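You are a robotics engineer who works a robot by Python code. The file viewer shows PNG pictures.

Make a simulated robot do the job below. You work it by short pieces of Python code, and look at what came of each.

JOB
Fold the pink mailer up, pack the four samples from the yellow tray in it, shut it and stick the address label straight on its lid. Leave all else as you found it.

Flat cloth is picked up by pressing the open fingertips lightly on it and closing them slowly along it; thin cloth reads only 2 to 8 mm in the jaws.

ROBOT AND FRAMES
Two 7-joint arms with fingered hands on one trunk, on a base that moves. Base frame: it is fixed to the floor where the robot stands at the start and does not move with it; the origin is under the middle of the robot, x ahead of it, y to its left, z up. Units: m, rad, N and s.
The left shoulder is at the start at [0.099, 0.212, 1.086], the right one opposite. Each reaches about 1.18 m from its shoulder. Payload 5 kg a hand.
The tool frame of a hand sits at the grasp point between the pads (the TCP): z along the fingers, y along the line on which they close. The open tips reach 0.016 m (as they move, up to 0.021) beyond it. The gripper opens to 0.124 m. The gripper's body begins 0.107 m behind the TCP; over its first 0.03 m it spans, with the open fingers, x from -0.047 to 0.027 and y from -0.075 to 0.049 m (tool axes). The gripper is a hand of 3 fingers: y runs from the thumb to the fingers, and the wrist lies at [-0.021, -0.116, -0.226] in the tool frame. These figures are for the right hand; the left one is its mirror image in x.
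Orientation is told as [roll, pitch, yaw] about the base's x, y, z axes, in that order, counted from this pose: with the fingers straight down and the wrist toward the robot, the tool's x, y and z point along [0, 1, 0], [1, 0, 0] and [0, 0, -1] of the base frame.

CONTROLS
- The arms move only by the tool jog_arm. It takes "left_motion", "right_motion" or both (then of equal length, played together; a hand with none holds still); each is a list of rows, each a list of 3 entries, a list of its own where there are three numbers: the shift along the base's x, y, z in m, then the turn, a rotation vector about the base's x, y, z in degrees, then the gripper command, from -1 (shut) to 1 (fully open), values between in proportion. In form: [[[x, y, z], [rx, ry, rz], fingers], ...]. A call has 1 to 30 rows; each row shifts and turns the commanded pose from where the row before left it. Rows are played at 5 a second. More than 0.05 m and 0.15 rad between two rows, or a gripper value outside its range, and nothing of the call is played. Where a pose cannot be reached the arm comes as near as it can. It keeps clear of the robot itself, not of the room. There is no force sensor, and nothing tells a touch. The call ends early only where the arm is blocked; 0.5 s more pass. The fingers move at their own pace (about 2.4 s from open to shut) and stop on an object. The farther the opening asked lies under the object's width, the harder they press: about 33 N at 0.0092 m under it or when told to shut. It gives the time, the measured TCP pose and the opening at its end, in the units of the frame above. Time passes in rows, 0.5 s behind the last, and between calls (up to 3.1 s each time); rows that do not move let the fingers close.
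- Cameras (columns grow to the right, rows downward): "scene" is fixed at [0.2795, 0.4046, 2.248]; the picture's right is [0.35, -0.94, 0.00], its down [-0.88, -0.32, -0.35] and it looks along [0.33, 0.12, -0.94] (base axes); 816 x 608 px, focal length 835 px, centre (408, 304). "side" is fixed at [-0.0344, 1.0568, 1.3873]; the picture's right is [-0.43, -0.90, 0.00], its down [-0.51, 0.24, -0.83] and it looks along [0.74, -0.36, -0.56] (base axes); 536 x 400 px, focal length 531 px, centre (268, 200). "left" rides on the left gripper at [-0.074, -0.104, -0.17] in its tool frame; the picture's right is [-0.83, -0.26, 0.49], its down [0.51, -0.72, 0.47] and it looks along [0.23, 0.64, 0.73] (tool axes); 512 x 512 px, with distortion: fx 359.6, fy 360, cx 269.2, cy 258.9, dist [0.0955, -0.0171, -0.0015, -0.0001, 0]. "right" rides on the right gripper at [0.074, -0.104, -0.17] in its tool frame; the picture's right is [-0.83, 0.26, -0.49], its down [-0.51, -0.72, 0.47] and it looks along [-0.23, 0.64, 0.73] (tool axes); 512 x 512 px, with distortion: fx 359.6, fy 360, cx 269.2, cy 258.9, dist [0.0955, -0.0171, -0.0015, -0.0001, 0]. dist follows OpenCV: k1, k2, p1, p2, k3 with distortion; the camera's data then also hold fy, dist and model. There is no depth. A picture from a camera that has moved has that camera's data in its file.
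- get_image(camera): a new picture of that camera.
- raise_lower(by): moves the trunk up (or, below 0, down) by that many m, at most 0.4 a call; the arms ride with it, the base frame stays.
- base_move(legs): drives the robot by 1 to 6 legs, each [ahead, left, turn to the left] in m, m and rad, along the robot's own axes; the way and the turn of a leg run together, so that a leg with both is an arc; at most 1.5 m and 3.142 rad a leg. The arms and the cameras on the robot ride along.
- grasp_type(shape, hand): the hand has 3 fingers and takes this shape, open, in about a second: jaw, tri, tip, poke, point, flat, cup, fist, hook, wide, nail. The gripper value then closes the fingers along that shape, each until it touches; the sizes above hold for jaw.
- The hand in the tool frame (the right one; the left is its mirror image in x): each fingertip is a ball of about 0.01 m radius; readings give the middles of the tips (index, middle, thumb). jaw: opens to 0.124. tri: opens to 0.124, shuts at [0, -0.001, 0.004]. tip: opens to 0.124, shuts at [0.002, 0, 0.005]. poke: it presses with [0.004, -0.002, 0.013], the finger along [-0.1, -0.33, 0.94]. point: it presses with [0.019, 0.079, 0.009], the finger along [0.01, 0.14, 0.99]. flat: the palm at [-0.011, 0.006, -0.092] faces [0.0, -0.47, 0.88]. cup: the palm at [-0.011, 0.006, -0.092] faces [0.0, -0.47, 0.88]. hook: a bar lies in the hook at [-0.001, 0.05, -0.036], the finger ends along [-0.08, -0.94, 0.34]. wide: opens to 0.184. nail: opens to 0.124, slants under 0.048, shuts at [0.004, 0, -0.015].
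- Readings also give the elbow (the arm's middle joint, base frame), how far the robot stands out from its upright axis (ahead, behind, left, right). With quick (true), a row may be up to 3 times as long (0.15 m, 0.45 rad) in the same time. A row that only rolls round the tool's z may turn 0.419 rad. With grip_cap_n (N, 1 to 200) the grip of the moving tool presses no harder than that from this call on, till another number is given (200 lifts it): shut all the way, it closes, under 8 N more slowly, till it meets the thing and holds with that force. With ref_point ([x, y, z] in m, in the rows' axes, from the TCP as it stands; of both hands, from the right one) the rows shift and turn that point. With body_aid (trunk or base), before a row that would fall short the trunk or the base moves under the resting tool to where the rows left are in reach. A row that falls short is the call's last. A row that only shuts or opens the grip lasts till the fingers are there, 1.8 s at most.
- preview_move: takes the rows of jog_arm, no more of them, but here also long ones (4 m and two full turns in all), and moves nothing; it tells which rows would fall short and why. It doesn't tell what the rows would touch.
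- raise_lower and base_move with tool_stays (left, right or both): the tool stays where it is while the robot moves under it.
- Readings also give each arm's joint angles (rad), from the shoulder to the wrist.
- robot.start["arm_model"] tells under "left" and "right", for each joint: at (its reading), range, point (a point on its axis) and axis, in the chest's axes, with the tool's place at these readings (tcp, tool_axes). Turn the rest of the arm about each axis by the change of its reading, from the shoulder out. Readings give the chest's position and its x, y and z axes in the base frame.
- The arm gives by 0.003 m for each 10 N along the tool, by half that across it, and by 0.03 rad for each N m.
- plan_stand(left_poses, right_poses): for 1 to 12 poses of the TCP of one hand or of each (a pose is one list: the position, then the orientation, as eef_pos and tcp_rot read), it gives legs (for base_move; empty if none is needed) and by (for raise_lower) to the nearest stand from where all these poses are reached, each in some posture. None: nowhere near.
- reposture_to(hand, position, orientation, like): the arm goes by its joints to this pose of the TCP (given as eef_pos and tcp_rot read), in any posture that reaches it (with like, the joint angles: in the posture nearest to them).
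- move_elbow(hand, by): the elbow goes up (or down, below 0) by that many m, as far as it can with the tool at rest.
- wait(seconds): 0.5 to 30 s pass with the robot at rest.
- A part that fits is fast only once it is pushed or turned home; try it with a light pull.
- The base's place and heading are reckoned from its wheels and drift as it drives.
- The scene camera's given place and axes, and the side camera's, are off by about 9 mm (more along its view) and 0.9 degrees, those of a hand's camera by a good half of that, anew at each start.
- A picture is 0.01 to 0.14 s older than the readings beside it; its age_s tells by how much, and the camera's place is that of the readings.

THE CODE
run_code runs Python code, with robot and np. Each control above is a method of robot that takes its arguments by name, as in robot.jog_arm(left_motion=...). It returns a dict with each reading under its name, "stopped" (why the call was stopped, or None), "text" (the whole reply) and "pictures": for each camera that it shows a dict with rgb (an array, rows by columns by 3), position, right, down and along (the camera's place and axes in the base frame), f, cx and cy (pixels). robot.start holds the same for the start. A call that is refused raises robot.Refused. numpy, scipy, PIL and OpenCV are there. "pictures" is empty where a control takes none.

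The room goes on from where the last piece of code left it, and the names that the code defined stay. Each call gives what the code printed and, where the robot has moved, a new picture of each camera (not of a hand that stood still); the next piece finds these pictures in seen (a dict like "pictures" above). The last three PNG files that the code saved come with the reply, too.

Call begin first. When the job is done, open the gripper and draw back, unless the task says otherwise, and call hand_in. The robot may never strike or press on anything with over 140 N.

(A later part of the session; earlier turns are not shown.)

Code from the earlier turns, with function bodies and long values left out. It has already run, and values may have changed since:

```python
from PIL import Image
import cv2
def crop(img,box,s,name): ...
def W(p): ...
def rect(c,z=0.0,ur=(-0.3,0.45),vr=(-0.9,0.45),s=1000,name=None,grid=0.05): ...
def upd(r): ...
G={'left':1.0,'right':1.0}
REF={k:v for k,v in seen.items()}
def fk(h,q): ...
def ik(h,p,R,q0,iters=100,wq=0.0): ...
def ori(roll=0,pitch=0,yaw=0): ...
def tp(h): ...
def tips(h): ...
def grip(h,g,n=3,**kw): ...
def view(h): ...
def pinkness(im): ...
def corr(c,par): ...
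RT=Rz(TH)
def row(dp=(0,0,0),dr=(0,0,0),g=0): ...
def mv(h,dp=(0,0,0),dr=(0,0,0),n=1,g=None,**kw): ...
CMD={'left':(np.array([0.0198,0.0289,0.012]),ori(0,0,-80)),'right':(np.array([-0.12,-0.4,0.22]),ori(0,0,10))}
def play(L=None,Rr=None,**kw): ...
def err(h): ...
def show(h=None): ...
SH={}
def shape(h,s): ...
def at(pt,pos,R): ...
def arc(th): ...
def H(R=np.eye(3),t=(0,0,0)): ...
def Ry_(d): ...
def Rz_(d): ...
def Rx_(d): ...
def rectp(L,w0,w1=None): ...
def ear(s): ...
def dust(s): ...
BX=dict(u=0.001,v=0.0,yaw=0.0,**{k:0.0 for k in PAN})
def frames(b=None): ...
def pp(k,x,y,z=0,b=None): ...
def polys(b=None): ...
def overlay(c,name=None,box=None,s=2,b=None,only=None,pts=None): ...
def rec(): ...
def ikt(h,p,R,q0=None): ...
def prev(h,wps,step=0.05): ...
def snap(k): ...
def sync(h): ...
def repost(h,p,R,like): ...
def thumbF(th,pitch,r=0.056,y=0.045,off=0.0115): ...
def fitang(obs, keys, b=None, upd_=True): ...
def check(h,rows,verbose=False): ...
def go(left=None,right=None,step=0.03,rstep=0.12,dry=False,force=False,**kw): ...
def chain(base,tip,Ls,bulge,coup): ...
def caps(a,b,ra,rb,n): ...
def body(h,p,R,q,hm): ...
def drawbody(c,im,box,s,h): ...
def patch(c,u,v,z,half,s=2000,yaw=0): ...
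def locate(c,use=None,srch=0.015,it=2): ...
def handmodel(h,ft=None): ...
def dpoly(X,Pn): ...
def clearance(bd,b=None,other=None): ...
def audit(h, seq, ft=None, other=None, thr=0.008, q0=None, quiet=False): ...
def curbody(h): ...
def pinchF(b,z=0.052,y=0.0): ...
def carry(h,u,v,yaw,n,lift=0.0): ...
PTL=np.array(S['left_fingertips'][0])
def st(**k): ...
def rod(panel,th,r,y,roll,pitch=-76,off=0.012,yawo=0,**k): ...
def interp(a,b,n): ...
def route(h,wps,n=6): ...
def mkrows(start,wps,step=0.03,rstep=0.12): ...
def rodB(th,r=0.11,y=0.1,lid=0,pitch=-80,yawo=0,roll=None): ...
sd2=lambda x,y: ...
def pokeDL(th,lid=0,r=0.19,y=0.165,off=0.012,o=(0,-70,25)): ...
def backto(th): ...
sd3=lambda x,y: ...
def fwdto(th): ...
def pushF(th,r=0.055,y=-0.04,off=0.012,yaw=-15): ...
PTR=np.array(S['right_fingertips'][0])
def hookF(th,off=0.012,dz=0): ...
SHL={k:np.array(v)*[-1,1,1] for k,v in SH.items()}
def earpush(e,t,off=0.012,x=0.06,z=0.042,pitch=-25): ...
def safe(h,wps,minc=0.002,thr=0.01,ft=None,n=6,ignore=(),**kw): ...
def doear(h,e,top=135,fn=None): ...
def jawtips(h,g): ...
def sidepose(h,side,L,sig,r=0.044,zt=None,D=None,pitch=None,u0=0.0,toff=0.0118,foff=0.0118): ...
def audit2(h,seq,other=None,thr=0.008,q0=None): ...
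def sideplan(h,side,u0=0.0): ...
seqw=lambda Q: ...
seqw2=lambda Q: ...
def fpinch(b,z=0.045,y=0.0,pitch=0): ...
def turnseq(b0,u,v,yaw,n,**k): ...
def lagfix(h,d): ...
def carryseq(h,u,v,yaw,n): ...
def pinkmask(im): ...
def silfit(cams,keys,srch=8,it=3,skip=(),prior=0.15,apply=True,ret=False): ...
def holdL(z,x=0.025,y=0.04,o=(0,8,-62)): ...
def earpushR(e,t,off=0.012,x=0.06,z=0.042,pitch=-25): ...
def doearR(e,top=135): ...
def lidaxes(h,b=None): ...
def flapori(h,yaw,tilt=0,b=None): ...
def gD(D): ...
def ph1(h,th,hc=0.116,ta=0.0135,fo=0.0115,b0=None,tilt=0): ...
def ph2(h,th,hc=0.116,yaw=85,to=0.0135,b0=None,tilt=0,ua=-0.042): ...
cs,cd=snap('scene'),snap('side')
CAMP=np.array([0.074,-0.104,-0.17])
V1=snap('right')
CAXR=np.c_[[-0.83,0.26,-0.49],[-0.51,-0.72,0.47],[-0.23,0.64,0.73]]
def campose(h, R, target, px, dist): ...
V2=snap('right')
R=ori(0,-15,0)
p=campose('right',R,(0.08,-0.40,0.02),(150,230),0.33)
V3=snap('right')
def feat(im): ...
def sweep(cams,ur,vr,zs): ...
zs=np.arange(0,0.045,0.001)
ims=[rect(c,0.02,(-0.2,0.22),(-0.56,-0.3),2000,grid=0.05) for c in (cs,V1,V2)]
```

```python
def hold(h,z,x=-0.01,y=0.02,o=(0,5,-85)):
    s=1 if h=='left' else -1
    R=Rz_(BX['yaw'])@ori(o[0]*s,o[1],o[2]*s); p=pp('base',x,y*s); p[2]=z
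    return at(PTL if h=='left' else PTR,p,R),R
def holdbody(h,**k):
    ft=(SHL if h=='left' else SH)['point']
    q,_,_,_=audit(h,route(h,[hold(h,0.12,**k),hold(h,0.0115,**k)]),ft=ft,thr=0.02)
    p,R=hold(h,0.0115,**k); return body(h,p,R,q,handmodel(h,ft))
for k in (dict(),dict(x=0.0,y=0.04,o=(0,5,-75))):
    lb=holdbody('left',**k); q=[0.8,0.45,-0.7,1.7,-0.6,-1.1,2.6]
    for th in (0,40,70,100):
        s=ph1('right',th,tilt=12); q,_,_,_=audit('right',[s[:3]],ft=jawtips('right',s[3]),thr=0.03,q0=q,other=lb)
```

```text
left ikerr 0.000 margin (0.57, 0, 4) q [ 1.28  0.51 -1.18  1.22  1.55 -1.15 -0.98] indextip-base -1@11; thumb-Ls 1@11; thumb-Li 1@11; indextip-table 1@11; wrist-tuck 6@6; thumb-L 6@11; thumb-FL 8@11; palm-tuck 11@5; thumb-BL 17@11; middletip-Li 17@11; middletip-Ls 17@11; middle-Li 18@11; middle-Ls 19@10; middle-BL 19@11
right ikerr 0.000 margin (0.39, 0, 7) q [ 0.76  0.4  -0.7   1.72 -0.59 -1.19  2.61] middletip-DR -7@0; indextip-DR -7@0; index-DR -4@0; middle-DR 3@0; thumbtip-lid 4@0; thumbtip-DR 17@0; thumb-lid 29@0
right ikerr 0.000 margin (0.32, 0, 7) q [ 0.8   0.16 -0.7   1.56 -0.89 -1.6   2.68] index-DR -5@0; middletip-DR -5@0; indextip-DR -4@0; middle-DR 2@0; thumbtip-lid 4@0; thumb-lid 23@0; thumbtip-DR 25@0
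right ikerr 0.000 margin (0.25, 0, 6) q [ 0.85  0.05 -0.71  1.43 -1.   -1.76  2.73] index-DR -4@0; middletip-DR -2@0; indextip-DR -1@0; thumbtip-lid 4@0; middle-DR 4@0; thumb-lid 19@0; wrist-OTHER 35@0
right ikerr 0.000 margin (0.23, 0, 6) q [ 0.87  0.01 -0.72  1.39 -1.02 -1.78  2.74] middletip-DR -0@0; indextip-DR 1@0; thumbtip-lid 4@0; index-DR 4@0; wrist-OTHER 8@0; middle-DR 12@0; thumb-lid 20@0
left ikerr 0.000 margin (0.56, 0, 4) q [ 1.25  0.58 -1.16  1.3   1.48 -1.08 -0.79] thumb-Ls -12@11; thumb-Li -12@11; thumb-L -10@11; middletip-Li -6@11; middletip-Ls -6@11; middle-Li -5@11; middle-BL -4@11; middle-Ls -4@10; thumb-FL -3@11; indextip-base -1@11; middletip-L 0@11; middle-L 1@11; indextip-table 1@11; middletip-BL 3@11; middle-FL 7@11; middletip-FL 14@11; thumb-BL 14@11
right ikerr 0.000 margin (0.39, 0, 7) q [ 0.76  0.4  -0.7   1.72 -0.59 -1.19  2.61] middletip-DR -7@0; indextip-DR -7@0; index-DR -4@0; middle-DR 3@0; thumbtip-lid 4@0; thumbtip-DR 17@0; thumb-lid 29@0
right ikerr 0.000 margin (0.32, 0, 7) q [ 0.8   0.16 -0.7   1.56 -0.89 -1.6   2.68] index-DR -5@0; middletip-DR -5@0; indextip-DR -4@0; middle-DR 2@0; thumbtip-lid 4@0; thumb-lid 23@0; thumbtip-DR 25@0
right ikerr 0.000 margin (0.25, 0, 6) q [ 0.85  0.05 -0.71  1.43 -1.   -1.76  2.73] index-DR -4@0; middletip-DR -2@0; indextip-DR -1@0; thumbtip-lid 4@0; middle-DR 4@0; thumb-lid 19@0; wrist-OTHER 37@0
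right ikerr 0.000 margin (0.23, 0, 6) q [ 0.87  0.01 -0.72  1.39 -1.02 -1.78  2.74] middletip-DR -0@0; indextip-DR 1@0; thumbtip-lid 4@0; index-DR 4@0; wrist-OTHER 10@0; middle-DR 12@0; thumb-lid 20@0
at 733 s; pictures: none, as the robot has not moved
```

```python
def ph1(h,th,hc=0.116,ta=0.0125,fo=0.0125,b0=None,tilt=12):
    b=dict(b0 or BX); b['DR' if h=='right' else 'DL']=max(th,0); o,up,back,inb=lidaxes(h,b)
    def FQ(th):
        t=np.radians(th); d=np.interp(th,[0,40,100],[0.057,0.054,0.044]); return d*np.array([-np.sin(t),-np.cos(t)])+fo*np.array([np.cos(t),-np.sin(t)])
    t2=min(th,68); Tq=np.array([-ta,np.interp(t2,[0,40,68],[0.025,0.035,0.065])]); D=np.linalg.norm(FQ(t2)-Tq); y=(FQ(t2)-Tq)/D
    yaw=np.degrees(np.arctan2(y[0],-y[1]))
    if th>68: yaw=yaw*(1-(th-68)/36)
    R=flapori(h,yaw,tilt,b); Fq=FQ(th); f=o+up*hc+back*Fq[0]+inb*Fq[1]
    return at([0,D/2,0.0045],f,R),R,b,gD(D),yaw
HK=dict(x=-0.015,y=0.005,o=(0,5,-85))
lb=holdbody('left',**HK); q=[0.8,0.45,-0.7,1.7,-0.6,-1.1,2.6]
for th in (0,40,68,85,100):
    s=ph1('right',th); print(round(s[4]),round(s[3],2),end=' '); q,_,_,_=audit('right',[s[:3]],ft=jawtips('right',s[3]),thr=0.02,q0=q,other=lb)
safe('left',[(np.array([-0.13,0.25,0.17]),ori(0,0,-70),1),hold('left',0.1,**HK)+(1,),hold('left',0.02,**HK)+(1,)],ft=SHL['point'])
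go(left=[hold('left',0.0115,**HK)+(1,2),hold('left',0.003,**HK)+(1,3)]); upd(robot.wait(seconds=0.5)); show('left')
```

```text
left ikerr 0.000 margin (0.56, 0, 4) q [ 1.28  0.5  -1.18  1.24  1.53 -1.14 -0.96] wrist-tuck -2@6; indextip-base -1@11; indextip-table 1@11; palm-tuck 10@5; thumb-Ls 15@11; thumb-Li 15@11; thumb-FL 19@11; thumb-L 20@11
17 0.06 right ikerr 0.000 margin (0.39, 0, 7) q [ 0.76  0.4  -0.69  1.72 -0.59 -1.19  2.61] indextip-DR -6@0; middletip-DR -5@0; index-DR -4@0; thumbtip-lid 3@0; middle-DR 4@0; thumbtip-DR 17@0
-9 0.05 right ikerr 0.000 margin (0.32, 0, 7) q [ 0.81  0.16 -0.7   1.56 -0.9  -1.61  2.68] index-DR -4@0; middletip-DR -4@0; indextip-DR -3@0; thumbtip-lid 3@0; middle-DR 4@0
-17 0.28 right ikerr 0.000 margin (0.26, 0, 6) q [ 0.85  0.06 -0.71  1.45 -0.99 -1.74  2.72] index-DR -4@0; indextip-DR -2@0; middletip-DR -1@0; thumbtip-lid 3@0; middle-DR 5@0; wrist-OTHER 21@0
-9 0.28 right ikerr 0.000 margin (0.32, 0, 7) q [ 0.8   0.11 -0.73  1.56 -0.95 -1.66  2.68] middletip-DR 1@0; indextip-DR 2@0; index-DR 3@0; middle-DR 12@0
-2 0.28 right ikerr 0.000 margin (0.35, 0, 7) q [ 0.77  0.15 -0.75  1.64 -0.89 -1.58  2.65] indextip-DR 1@0; middletip-DR 2@0; index-DR 10@0; middle-DR 19@0
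left ikerr 0.000 margin (0.55, 0, 4) q [ 1.29  0.51 -1.18  1.25  1.53 -1.15 -0.94] wrist-tuck -1@11; indextip-base 7@17; indextip-table 10@17
Traceback (most recent call last):
  File "code116", line 14, in <module>
    safe('left',[(np.array([-0.13,0.25,0.17]),ori(0,0,-70),1),hold('left',0.1,**HK)+(1,),hold('left',0.02,**HK)+(1,)],ft=SHL['point'])
    ~~~~^^^^^^^^^^^^^^^^^^^^^^^^^^^^^^^^^^^^^^^^^^^^^^^^^^^^^^^^^^^^^^^^^^^^^^^^^^^^^^^^^^^^^^^^^^^^^^^^^^^^^^^^^^^^^^^^^^^^^^^^^^^^^^
  File "code71", line 7, in safe
    if bad: raise RuntimeError('collision predicted %s'%bad)
            ^^^^^^^^^^^^^^^^^^^^^^^^^^^^^^^^^^^^^^^^^^^^^^^^
RuntimeError: collision predicted [('wrist', 'tuck')]
at 733 s; pictures: none, as the robot has not moved
```

```python
q=[0.8,0.45,-0.7,1.7,-0.6,-1.1,2.6]; RB=[]
for th in (40,55,68,80,100):
    s=ph1('right',th); q,_=ik('right',W(s[0]),RT@s[1],np.array(q),60); RB.append(body('right',s[0],s[1],q,handmodel('right',jawtips('right',s[3]))))
hmL=handmodel('left',SHL['point']); res=[]
for x in (-0.03,-0.015,0.0):
  for y in (-0.02,-0.005,0.01):
    for pit in (-12,-5,3):
      for yw in (-75,-85,-95):
        p,R=hold('left',0.0115,x=x,y=y,o=(0,pit,yw)); bd=body('left',p,R,None,hmL)
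        cl=clearance(bd); m1=min(v for k,v in cl.items() if k[0]!='indextip' and k[1] not in('table',))
        m2=min((np.linalg.norm(bd[1][:,None]-o[1][None],axis=2)-o[2][None]-bd[2][:,None]).min() for o in RB)
        res.append((round(min(m1,m2*0.6),4),round(m1,3),round(m2,3),x,y,pit,yw))
res.sort(reverse=True); print(*res[:6],sep='\n')
```

```text
(np.float64(0.0147), np.float64(0.016), np.float64(0.025), -0.03, -0.02, -5, -75)
(np.float64(0.0147), np.float64(0.015), np.float64(0.051), -0.03, -0.02, -5, -95)
(np.float64(0.0142), np.float64(0.016), np.float64(0.024), 0.0, -0.005, 3, -85)
(np.float64(0.0138), np.float64(0.014), np.float64(0.041), 0.0, -0.02, -5, -85)
(np.float64(0.0138), np.float64(0.014), np.float64(0.037), -0.015, -0.02, -5, -85)
(np.float64(0.0138), np.float64(0.014), np.float64(0.036), -0.03, -0.02, -5, -85)
at 733 s; pictures: none, as the robot has not moved
```

```python
HK=dict(x=-0.025,y=-0.022,o=(0,-4,-87))
safe('left',[(np.array([-0.15,0.25,0.17]),ori(0,-4,-70),1),hold('left',0.1,**{**HK,'x':-0.04})+(1,),hold('left',0.06,**HK)+(1,),hold('left',0.02,**HK)+(1,)],ft=SHL['point'],thr=0.02)
go(left=[hold('left',0.0115,**HK)+(1,2),hold('left',0.003,**HK)+(1,3)]); upd(robot.wait(seconds=0.5)); show('left')
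s0=ph1('right',0); o,up,back,inb=lidaxes('right')
pa=s0[0]-inb*0.03; ga=s0[3]+0.15
wps=[(np.array([-0.12,-0.45,0.2]),ori(0,-15,0),ga),(np.array([-0.12,-0.22,0.2]),s0[1],ga),(pa-back*0.05,s0[1],ga),(pa,s0[1],ga)]
audit('right',route('right',wps),ft=jawtips('right',ga),other=curbody('left'),thr=0.02)
prev('right',wps)
```

```text
left ikerr 0.000 margin (0.54, 0, 4) q [ 1.22  0.5  -1.13  1.23  1.65 -1.09 -1.08] indextip-base 7@23; indextip-table 10@23; wrist-tuck 20@14
left [-0.0899  0.0857  0.002 ] rpy [ -0.2  -4.9 -87. ] err [-2.7  0.7  4.1] [-0.9  0.1  0. ] w 0.0 point q [ 1.21  0.5  -1.12  1.21  1.67 -1.08 -1.11] elb [-0.45  0.44  0.28]
right ikerr 0.000 margin (0.0, 11, 7) q [ 1.04  0.64 -1.11  1.73 -0.4  -1.32  2.93] thumbtip-DR 4@23; thumbtip-lid 4@23; indextip-DR 16@21; middletip-DR 17@22
every row is in reach
at 739 s; pictures: scene, left, side
```

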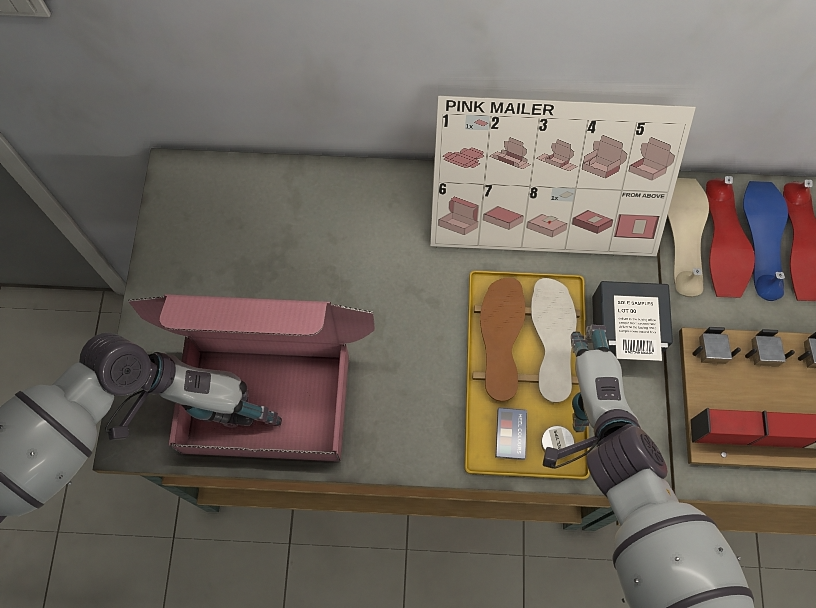

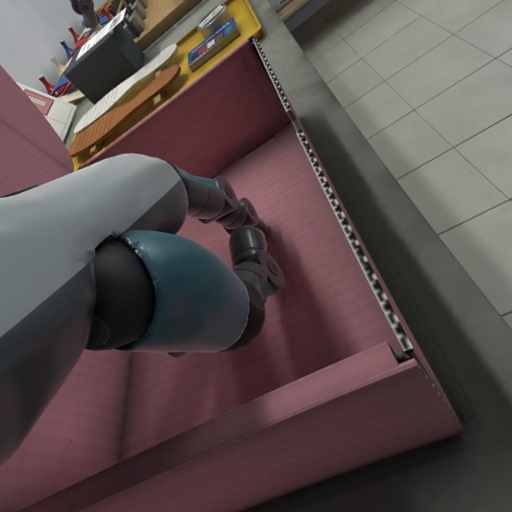

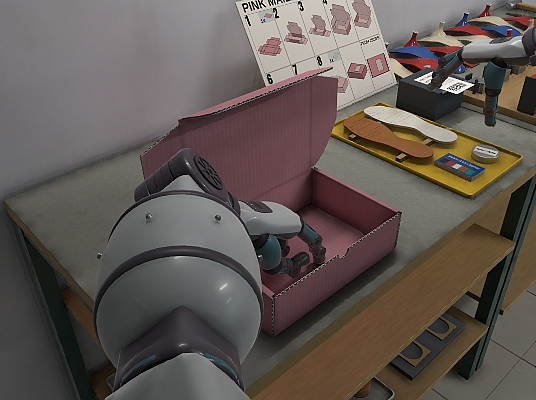

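```python
mv('left',(0,0,-0.002))
go(right=wps[:3],force=True); show()
cs,cd,cr=snap('scene'),snap('side'),snap('right')
silfit([cs,cd,cr],['u','v','yaw','lid'],apply=False); silfit([cr],['v','lid'],apply=False)
Image.fromarray(np.hstack([overlay(cs,None,(120,260,420,560),3),overlay(cr,None,s=900/512)])).save('a.png')
```

```text
right margin 0.0 (19, np.int64(7)) [ 0.99  0.69 -1.12  1.86 -0.42 -1.4   2.93]
left [-0.0874  0.0851  0.0007] rpy [ -0.2  -5.5 -86.9] err [-0.2  0.1  4.8] [-1.5  0.1  0.1] w 0.1191 point q [ 1.2   0.49 -1.12  1.2   1.68 -1.08 -1.12] elb [-0.45  0.44  0.28]
right [-0.0353 -0.1413  0.1933] rpy [ 75.6   1.3 -72.5] err [-2.9  0.9  0.1] [ 0.5 -0.   0.6] w 0.0761 jaw q [ 0.74  0.56 -0.78  1.87 -0.53 -1.28  2.7 ] elb [-0.59 -0.41  0.16]
fit {'u': -0.0773, 'v': 0.0278, 'yaw': 0.1, 'lid': -1.0} n 509 med 0.65
fit {'v': 0.0251, 'lid': -3.6} n 44 med 0.38
at 744 s; pictures: scene, right, left, side, a.png
```

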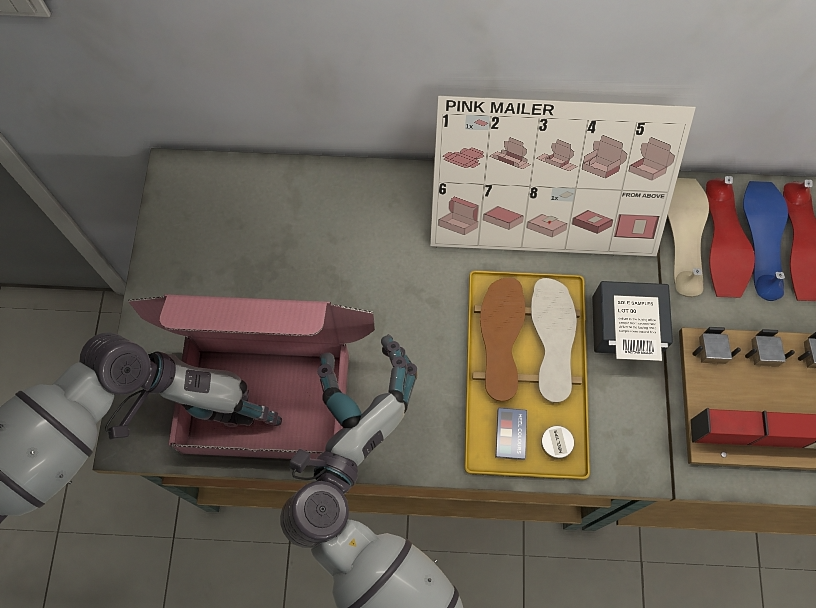

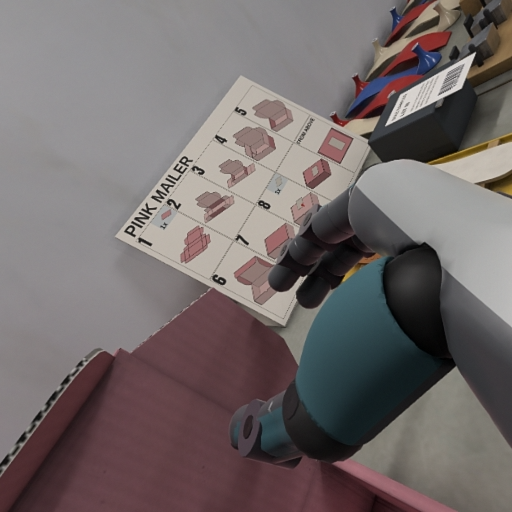

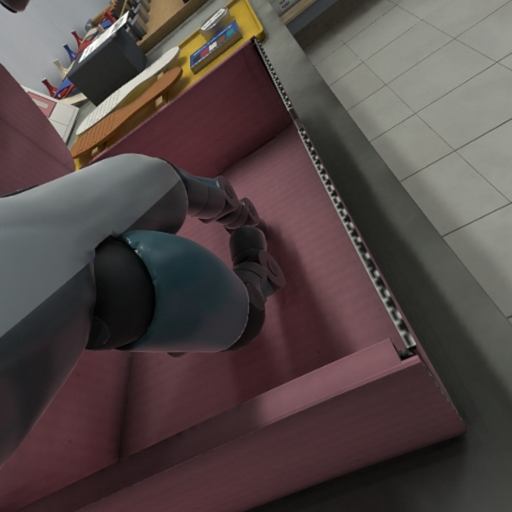

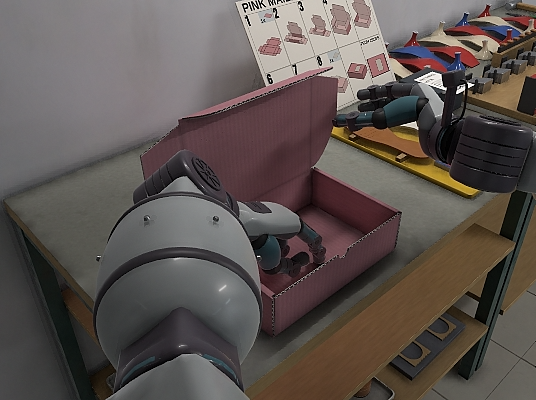

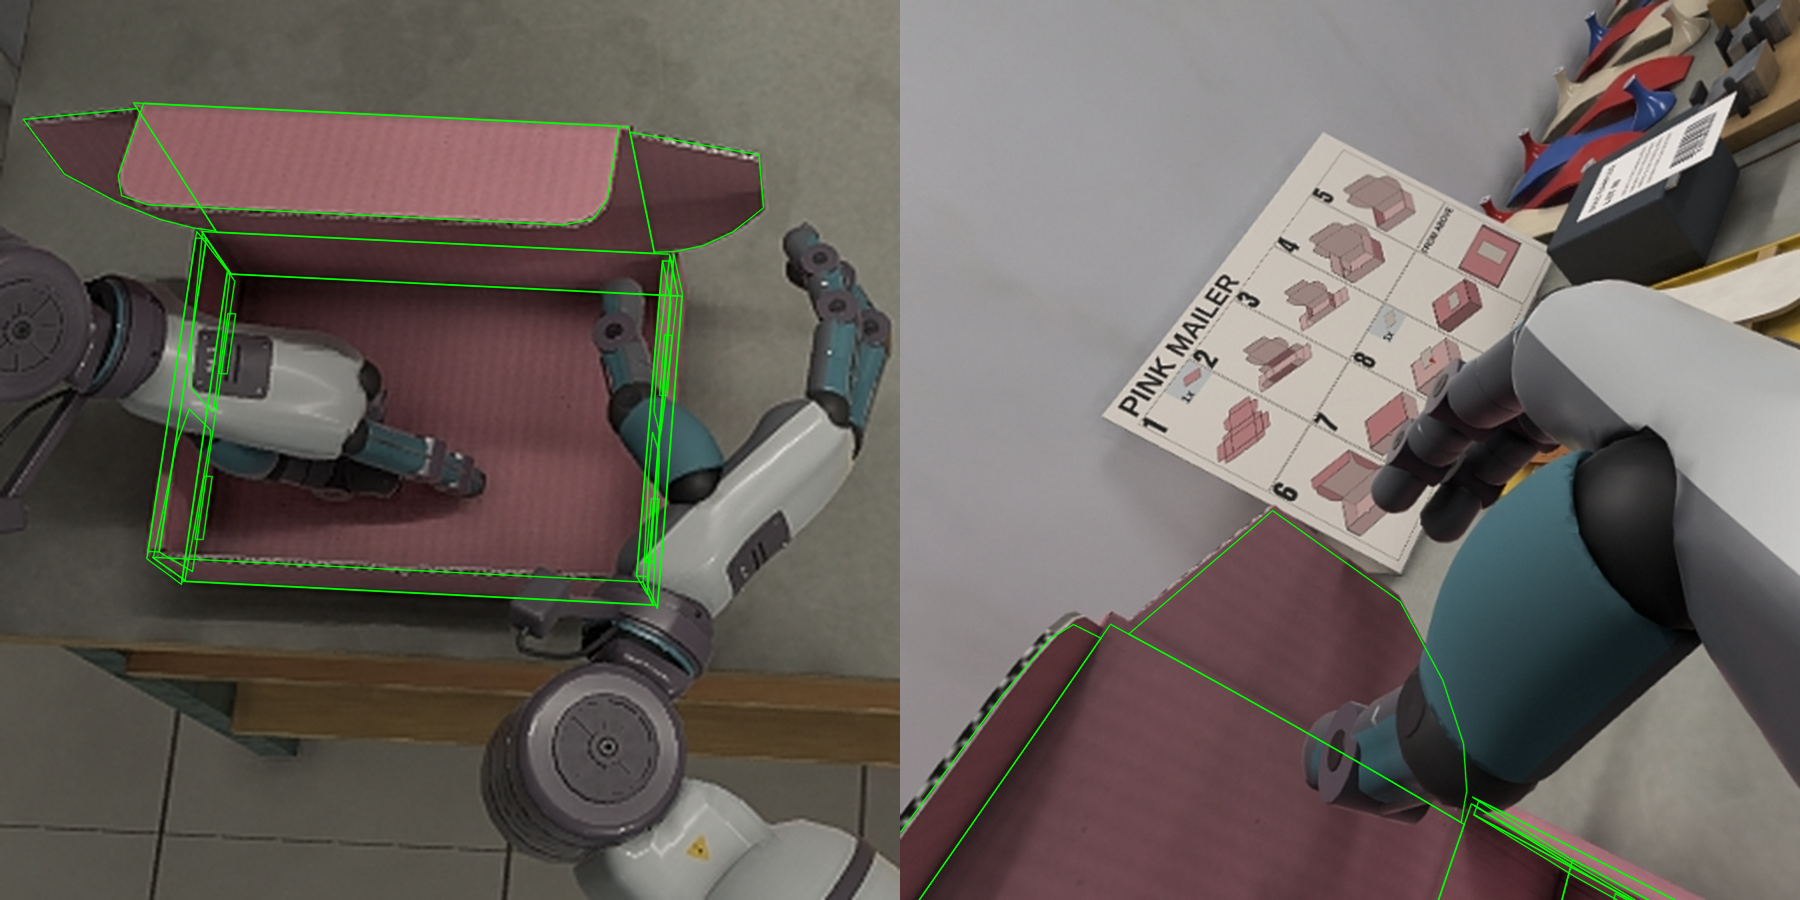

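```python
BX.update(u=-0.0772,v=0.027,yaw=0.1,lid=-1.5)
def q1(h,th):
    p,R,b,g,_=ph1(h,th); gq=round(g/0.07)*0.07
    return p+R@[0,(g-gq)*0.031,0],R,gq
def stroke1(h,top=100):
    p,R,g=q1(h,0); o,up,back,inb=lidaxes(h)
    go(**{h:[(p-inb*0.025+back*0.001,R,g+0.14,3),(p-inb*0.008+back*0.001,R,g,3),(p,R,g,2)]},force=True)
    out=[]
    for seg in (range(5,51,5),range(55,top+1,5)):
        go(**{h:[q1(h,t)+(1,) for t in seg]},force=True); upd(robot.wait(seconds=0.5)); show()
        b=st(**{'DR' if h=='right' else 'DL':seg[-1]})
        out.append(overlay(snap('scene'),None,(120,260,420,480),3,b=b,only=['lid','DR','DL','base']))
    return np.hstack(out)
Image.fromarray(stroke1('right')).save('a.png')
```

```text
left [-0.0897  0.0862  0.0006] rpy [ -0.2  -5.6 -86.9] err [-2.5  1.2  4.7] [-1.6  0.1  0.1] w 0.0002 point q [ 1.2   0.49 -1.12  1.2   1.68 -1.08 -1.12] elb [-0.46  0.44  0.27]
right [-0.0054 -0.0952  0.1944] rpy [  75.2    0.  -101.8] err [-1.7 -0.3  2.2] [ 0.6 -0.5  0.4] w 0.0705 jaw q [ 0.85  0.15 -0.75  1.52 -0.88 -1.7   2.72] elb [-0.52 -0.23  0.14]
left [-0.0897  0.0865  0.0005] rpy [ -0.2  -5.6 -86.9] err [-2.5  1.5  4.6] [-1.6  0.1  0.1] w 0.0002 point q [ 1.2   0.49 -1.12  1.2   1.68 -1.08 -1.12] elb [-0.45  0.44  0.28]
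right [-0.0281 -0.0503  0.1938] rpy [ 75.2   0.2 -91.6] err [-2.7  1.5  0.4] [ 0.3 -0.4  0.2] w 0.078 jaw q [ 0.8   0.19 -0.8   1.65 -0.84 -1.62  2.68] elb [-0.54 -0.25  0.13]
at 752 s; pictures: scene, right, left, side, a.png
```

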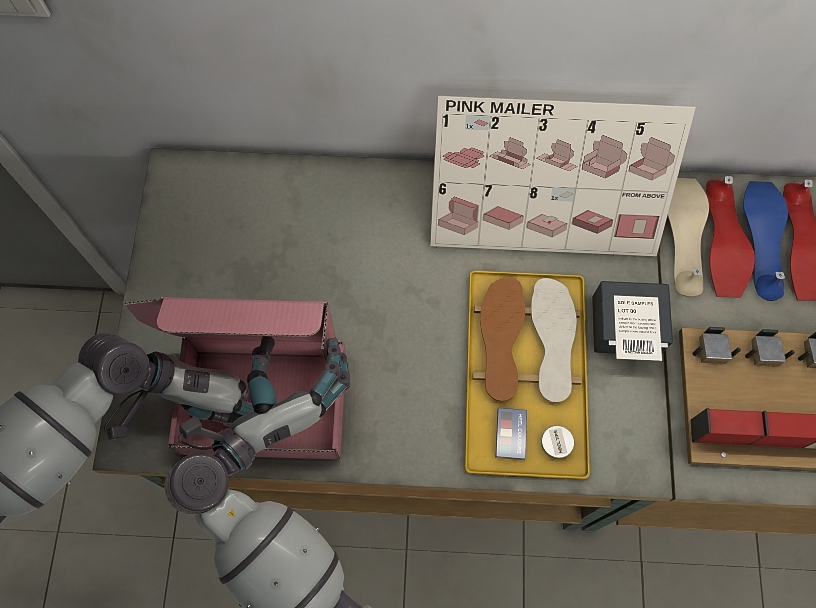

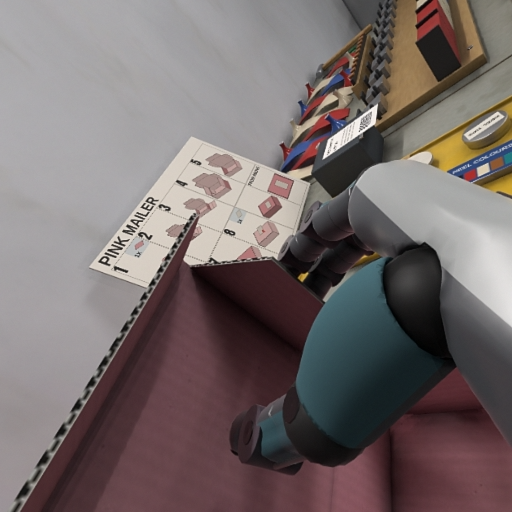

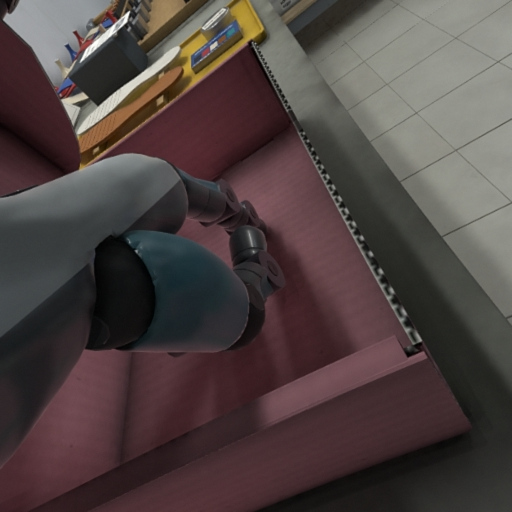

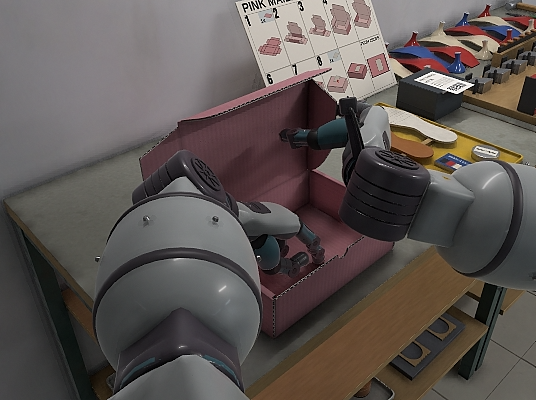

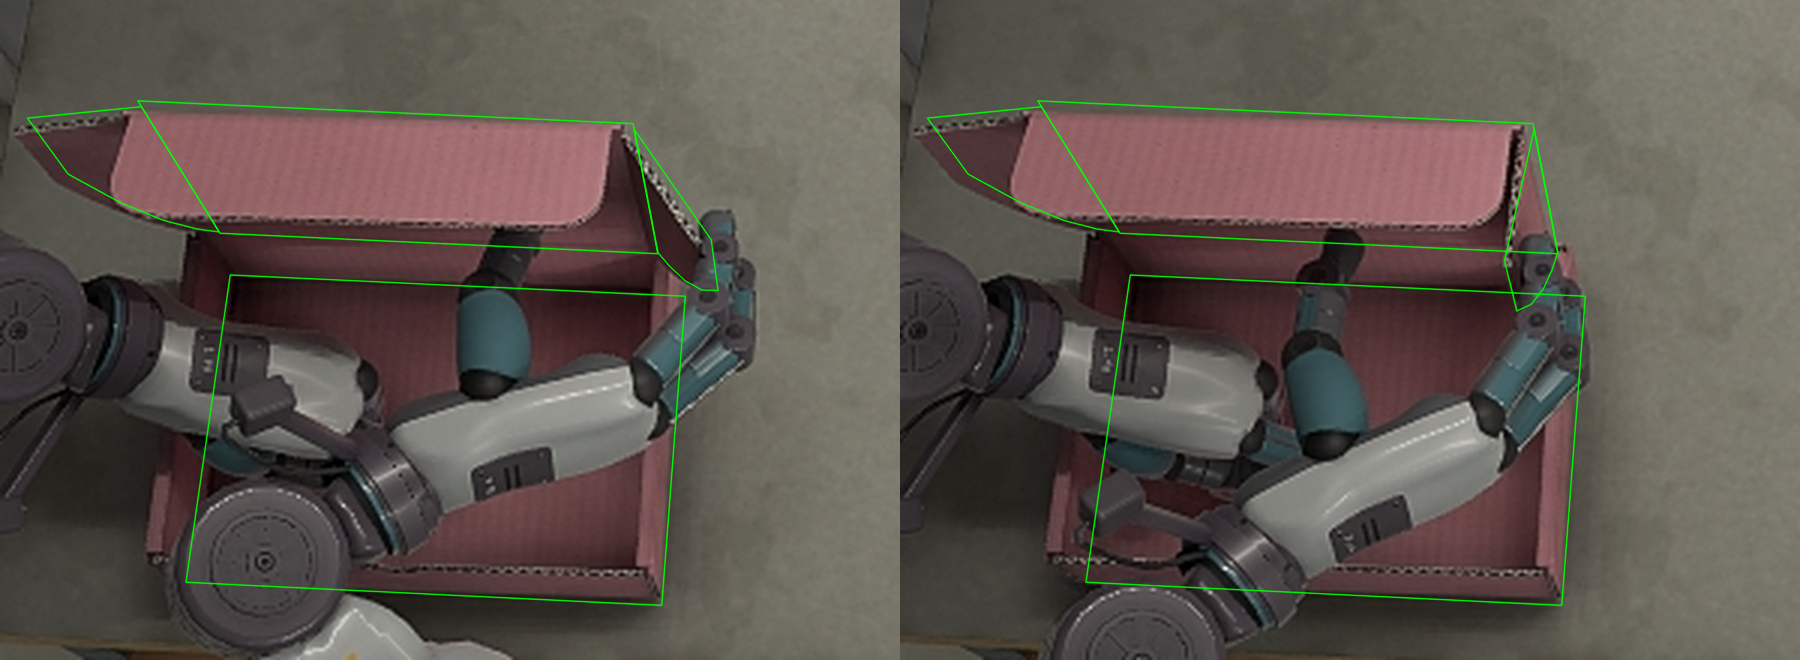

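```python
def release1(h):
    p,R=CMD[h]; o,up,back,inb=lidaxes(h)
    go(**{h:[(p-inb*0.06,R,G[h],5),(p-inb*0.065-back*0.06,R,G[h],3)]},force=True)
release1('right'); BX['DR']=57
cs,cd,cr=snap('scene'),snap('side'),snap('right')
silfit([cs,cd,cr],['u','v','yaw','lid','DR'],srch=12)
Image.fromarray(np.hstack([overlay(cs,None,(120,260,420,560),3),overlay(cr,None,s=900/512)])).save('a.png')
```

```text
fit {'u': -0.0765, 'v': 0.0304, 'yaw': 1.2, 'lid': -0.1, 'DR': 62.6} n 493 med 0.57
at 755 s; pictures: scene, right, side, a.png
```

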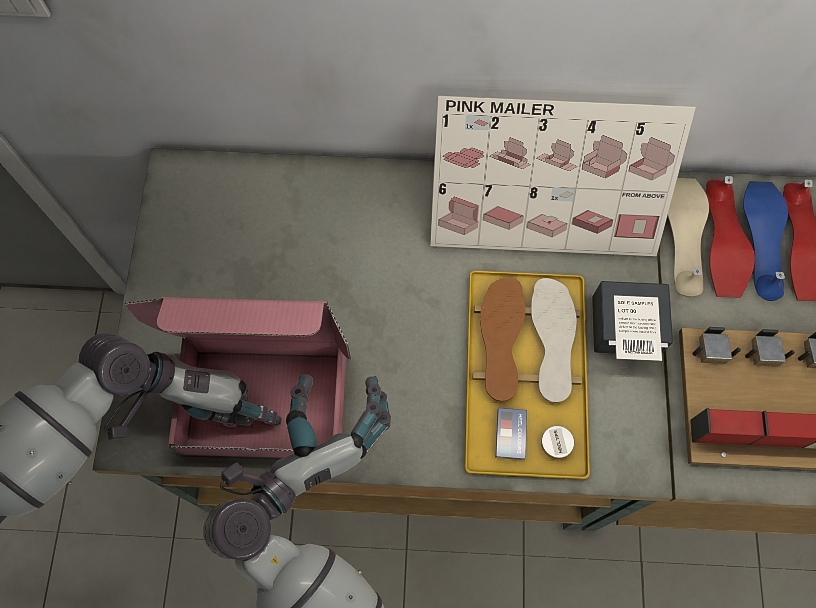

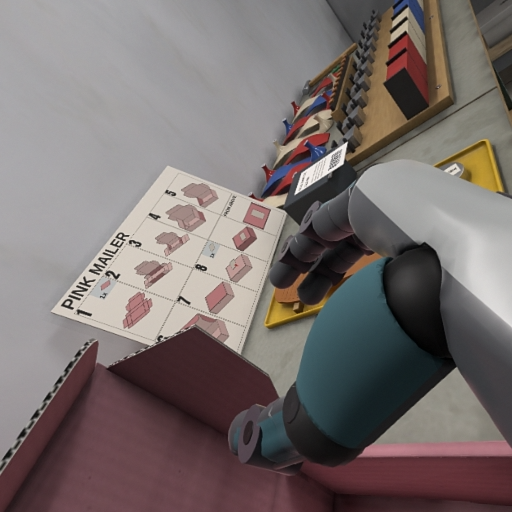

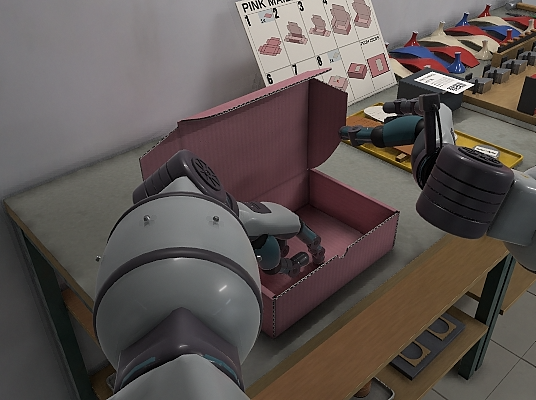

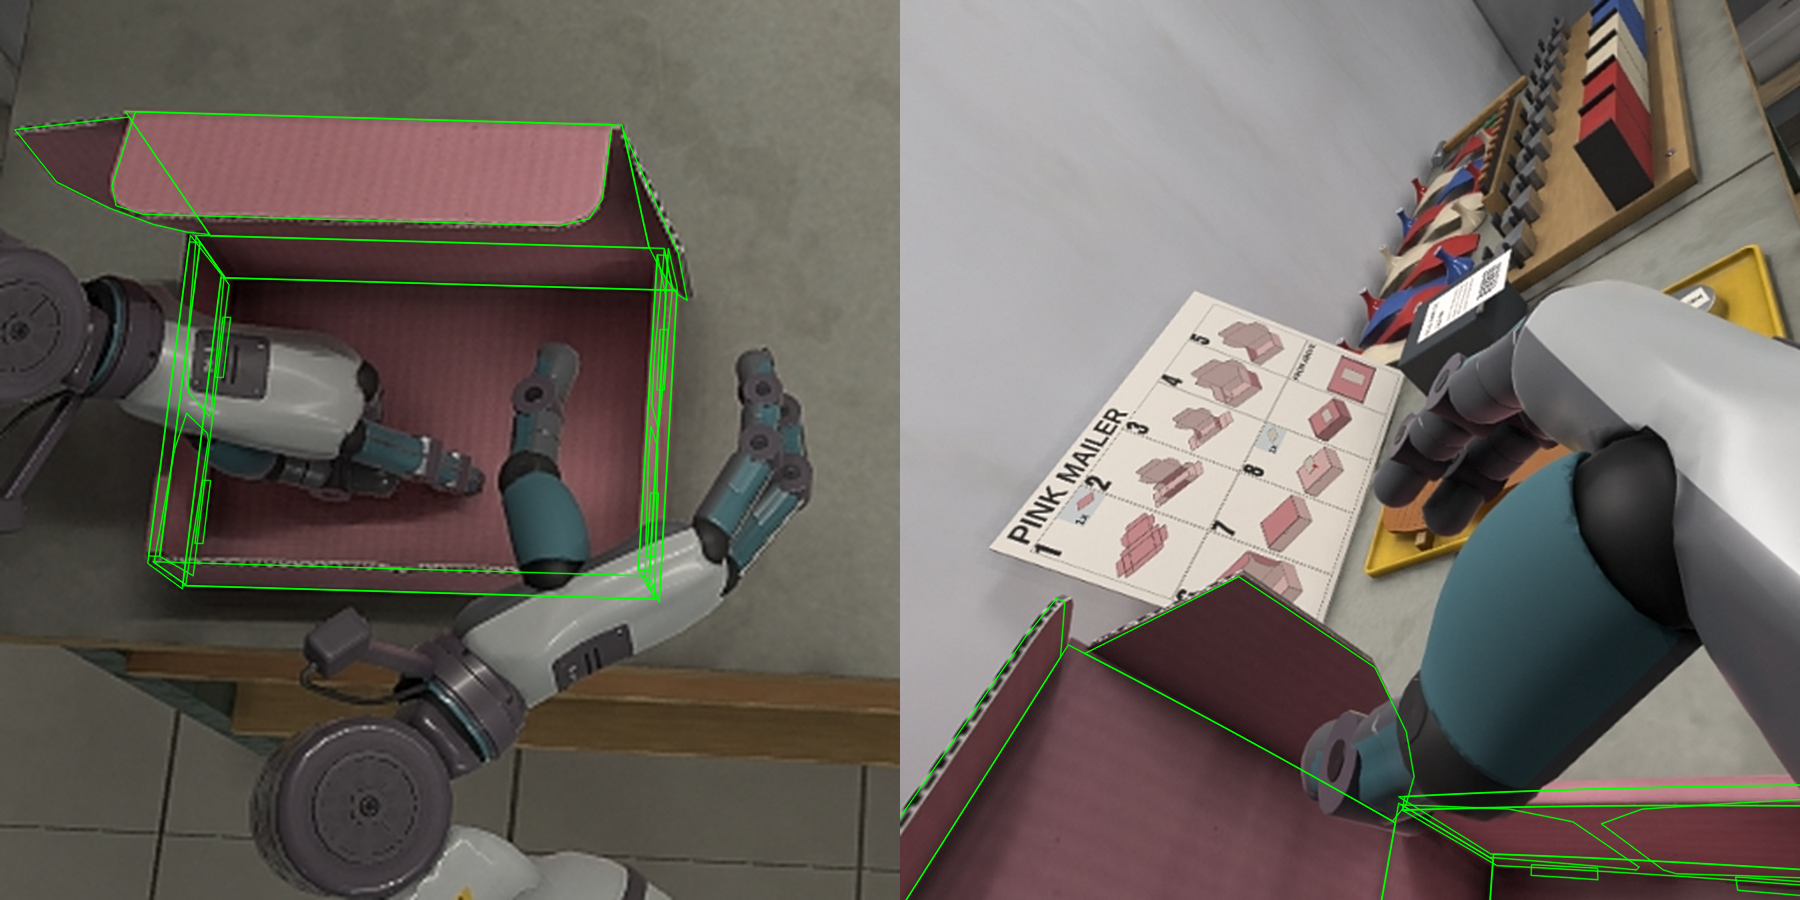

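```python
def ph2(h,th,hc=0.116,yaw=85,to=0.0125,b0=None,tilt=12,ua=-0.040,fa=0.0145):
    b=dict(b0 or BX); b['DR' if h=='right' else 'DL']=th; o,up,back,inb=lidaxes(h,b); t=np.radians(th)
    d=(-ua+to*np.cos(t))/np.sin(t); Tq=d*np.array([-np.sin(t),-np.cos(t)])+to*np.array([np.cos(t),-np.sin(t)])
    D=(fa-ua)/np.sin(np.radians(yaw)); R=flapori(h,yaw,tilt,b)
    return at([0,-D/2,0.004],o+up*hc+back*(Tq[0]+0.001)+inb*Tq[1],R),R,b,gD(D),d
def appr2(h):
    o,up,back,inb=lidaxes(h); s=ph2(h,62); p,R=CMD[h]
    return [(p-inb*0.08,flapori(h,30,12),s[3]),(s[0]-inb*0.05,s[1],s[3]),(s[0]-inb*0.012,s[1],s[3])]
w=appr2('right')
safe('right',w,ft=jawtips('right',0.0),ignore=('DR',),force=True)
audit('right',[ph2('right',t)[:3] for t in range(65,131,5)],ft=jawtips('right',w[0][2]),other=curbody('left'))
show('right')
cs,cr=snap('scene'),snap('right')
Image.fromarray(np.hstack([overlay(cs,None,(160,260,460,560),3),overlay(cr,None,s=900/512)])).save('a.png')
```

```text
right ikerr 0.000 margin (0.3, 5, 7) q [ 1.36  0.87 -1.46  1.31  0.07  0.39  2.64] thumbtip-DR 7@17
right ikerr 0.000 margin (0.4, 1, 7) q [ 1.36  0.82 -1.47  1.37  0.11  0.28  2.59] thumbtip-DR 1@13; middletip-lid 4@12; middletip-DR 4@11; indextip-lid 4@12; indextip-DR 4@9
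right [ 0.0107 -0.1443  0.1906] rpy [77.9  2.2 -3.5] err [-1.6  1.1 -0.5] [0.1 0.3 0.2] w 0.0352 jaw q [ 1.38  0.88 -1.5   1.32  0.11  0.39  2.62] elb [-0.5  -0.52  0.37]
at 758 s; pictures: scene, right, side, a.png
```

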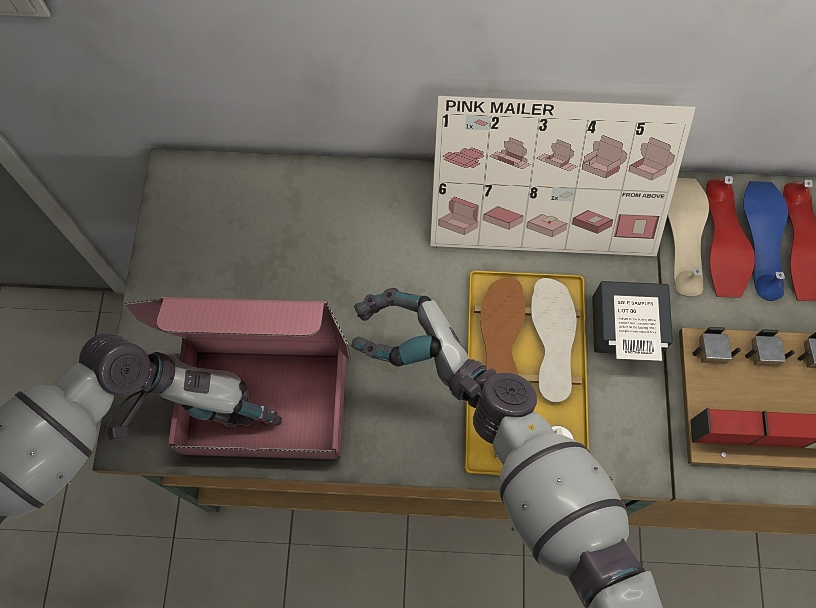

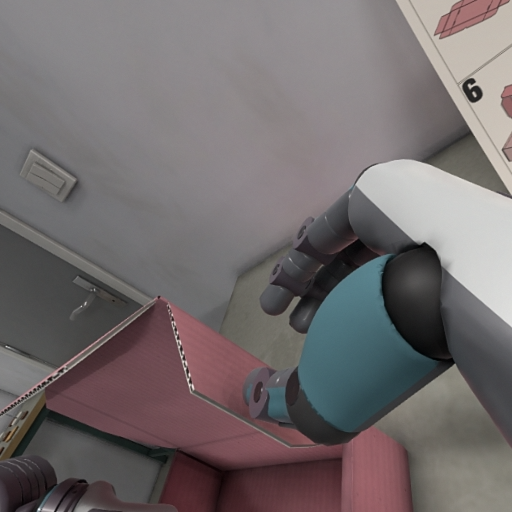

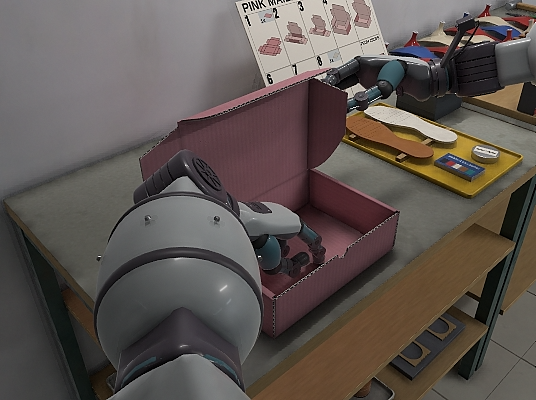

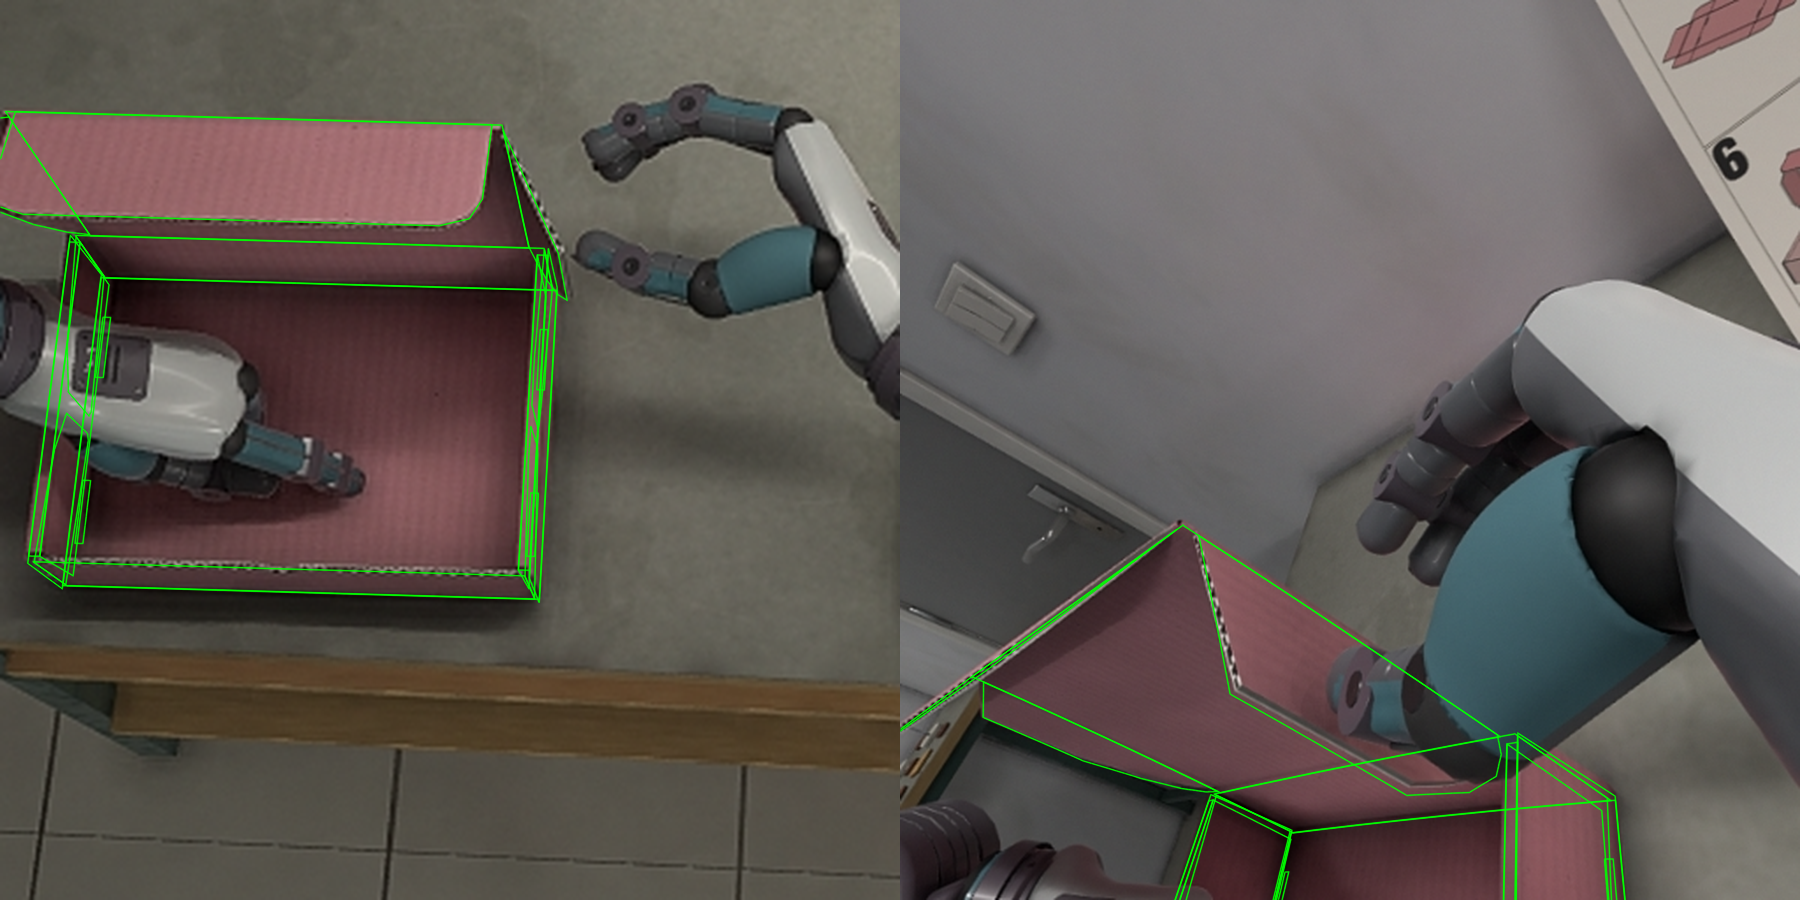

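```python
def stroke2(h,top,start=65):
    k='DR' if h=='right' else 'DL'
    go(**{h:[ph2(h,t)[:2]+(G[h],1) for t in list(range(start,top,5))+[top]]},force=True); upd(robot.wait(seconds=0.5)); show()
    a=overlay(snap(h),None,s=1.5,b=st(**{k:top}),only=['lid',k])
    go(**{h:[ph2(h,t)[:2]+(G[h],1) for t in range(top-8,62,-8)]},force=True)
    BX[k]=top-37; cs,cd,ch=snap('scene'),snap('side'),snap(h)
    silfit([cs,cd,ch],['u','v','yaw','lid',k],srch=12)
    return np.hstack([a,overlay(ch,None,s=1.5,only=['lid',k,'B'])])
Image.fromarray(stroke2('right',125)).save('a.png')
```

```text
left [-0.0901  0.0851  0.0015] rpy [ -0.2  -5.5 -86.9] err [-2.9  0.2  5.6] [-1.5  0.1  0.1] w 0.1189 point q [ 1.2   0.49 -1.12  1.2   1.68 -1.08 -1.12] elb [-0.46  0.44  0.28]
right [ 0.0078 -0.0852  0.1919] rpy [77.9  2.2 -3.4] err [-3.3  0.1  0.8] [0.1 0.3 0.4] w 0.0357 jaw q [ 1.37  0.82 -1.48  1.36  0.12  0.29  2.59] elb [-0.49 -0.5   0.37]
fit {'u': -0.0768, 'v': 0.0299, 'yaw': 1.2, 'lid': -1.9, 'DR': 84.9} n 631 med 0.68
at 764 s; pictures: scene, right, side, a.png
```

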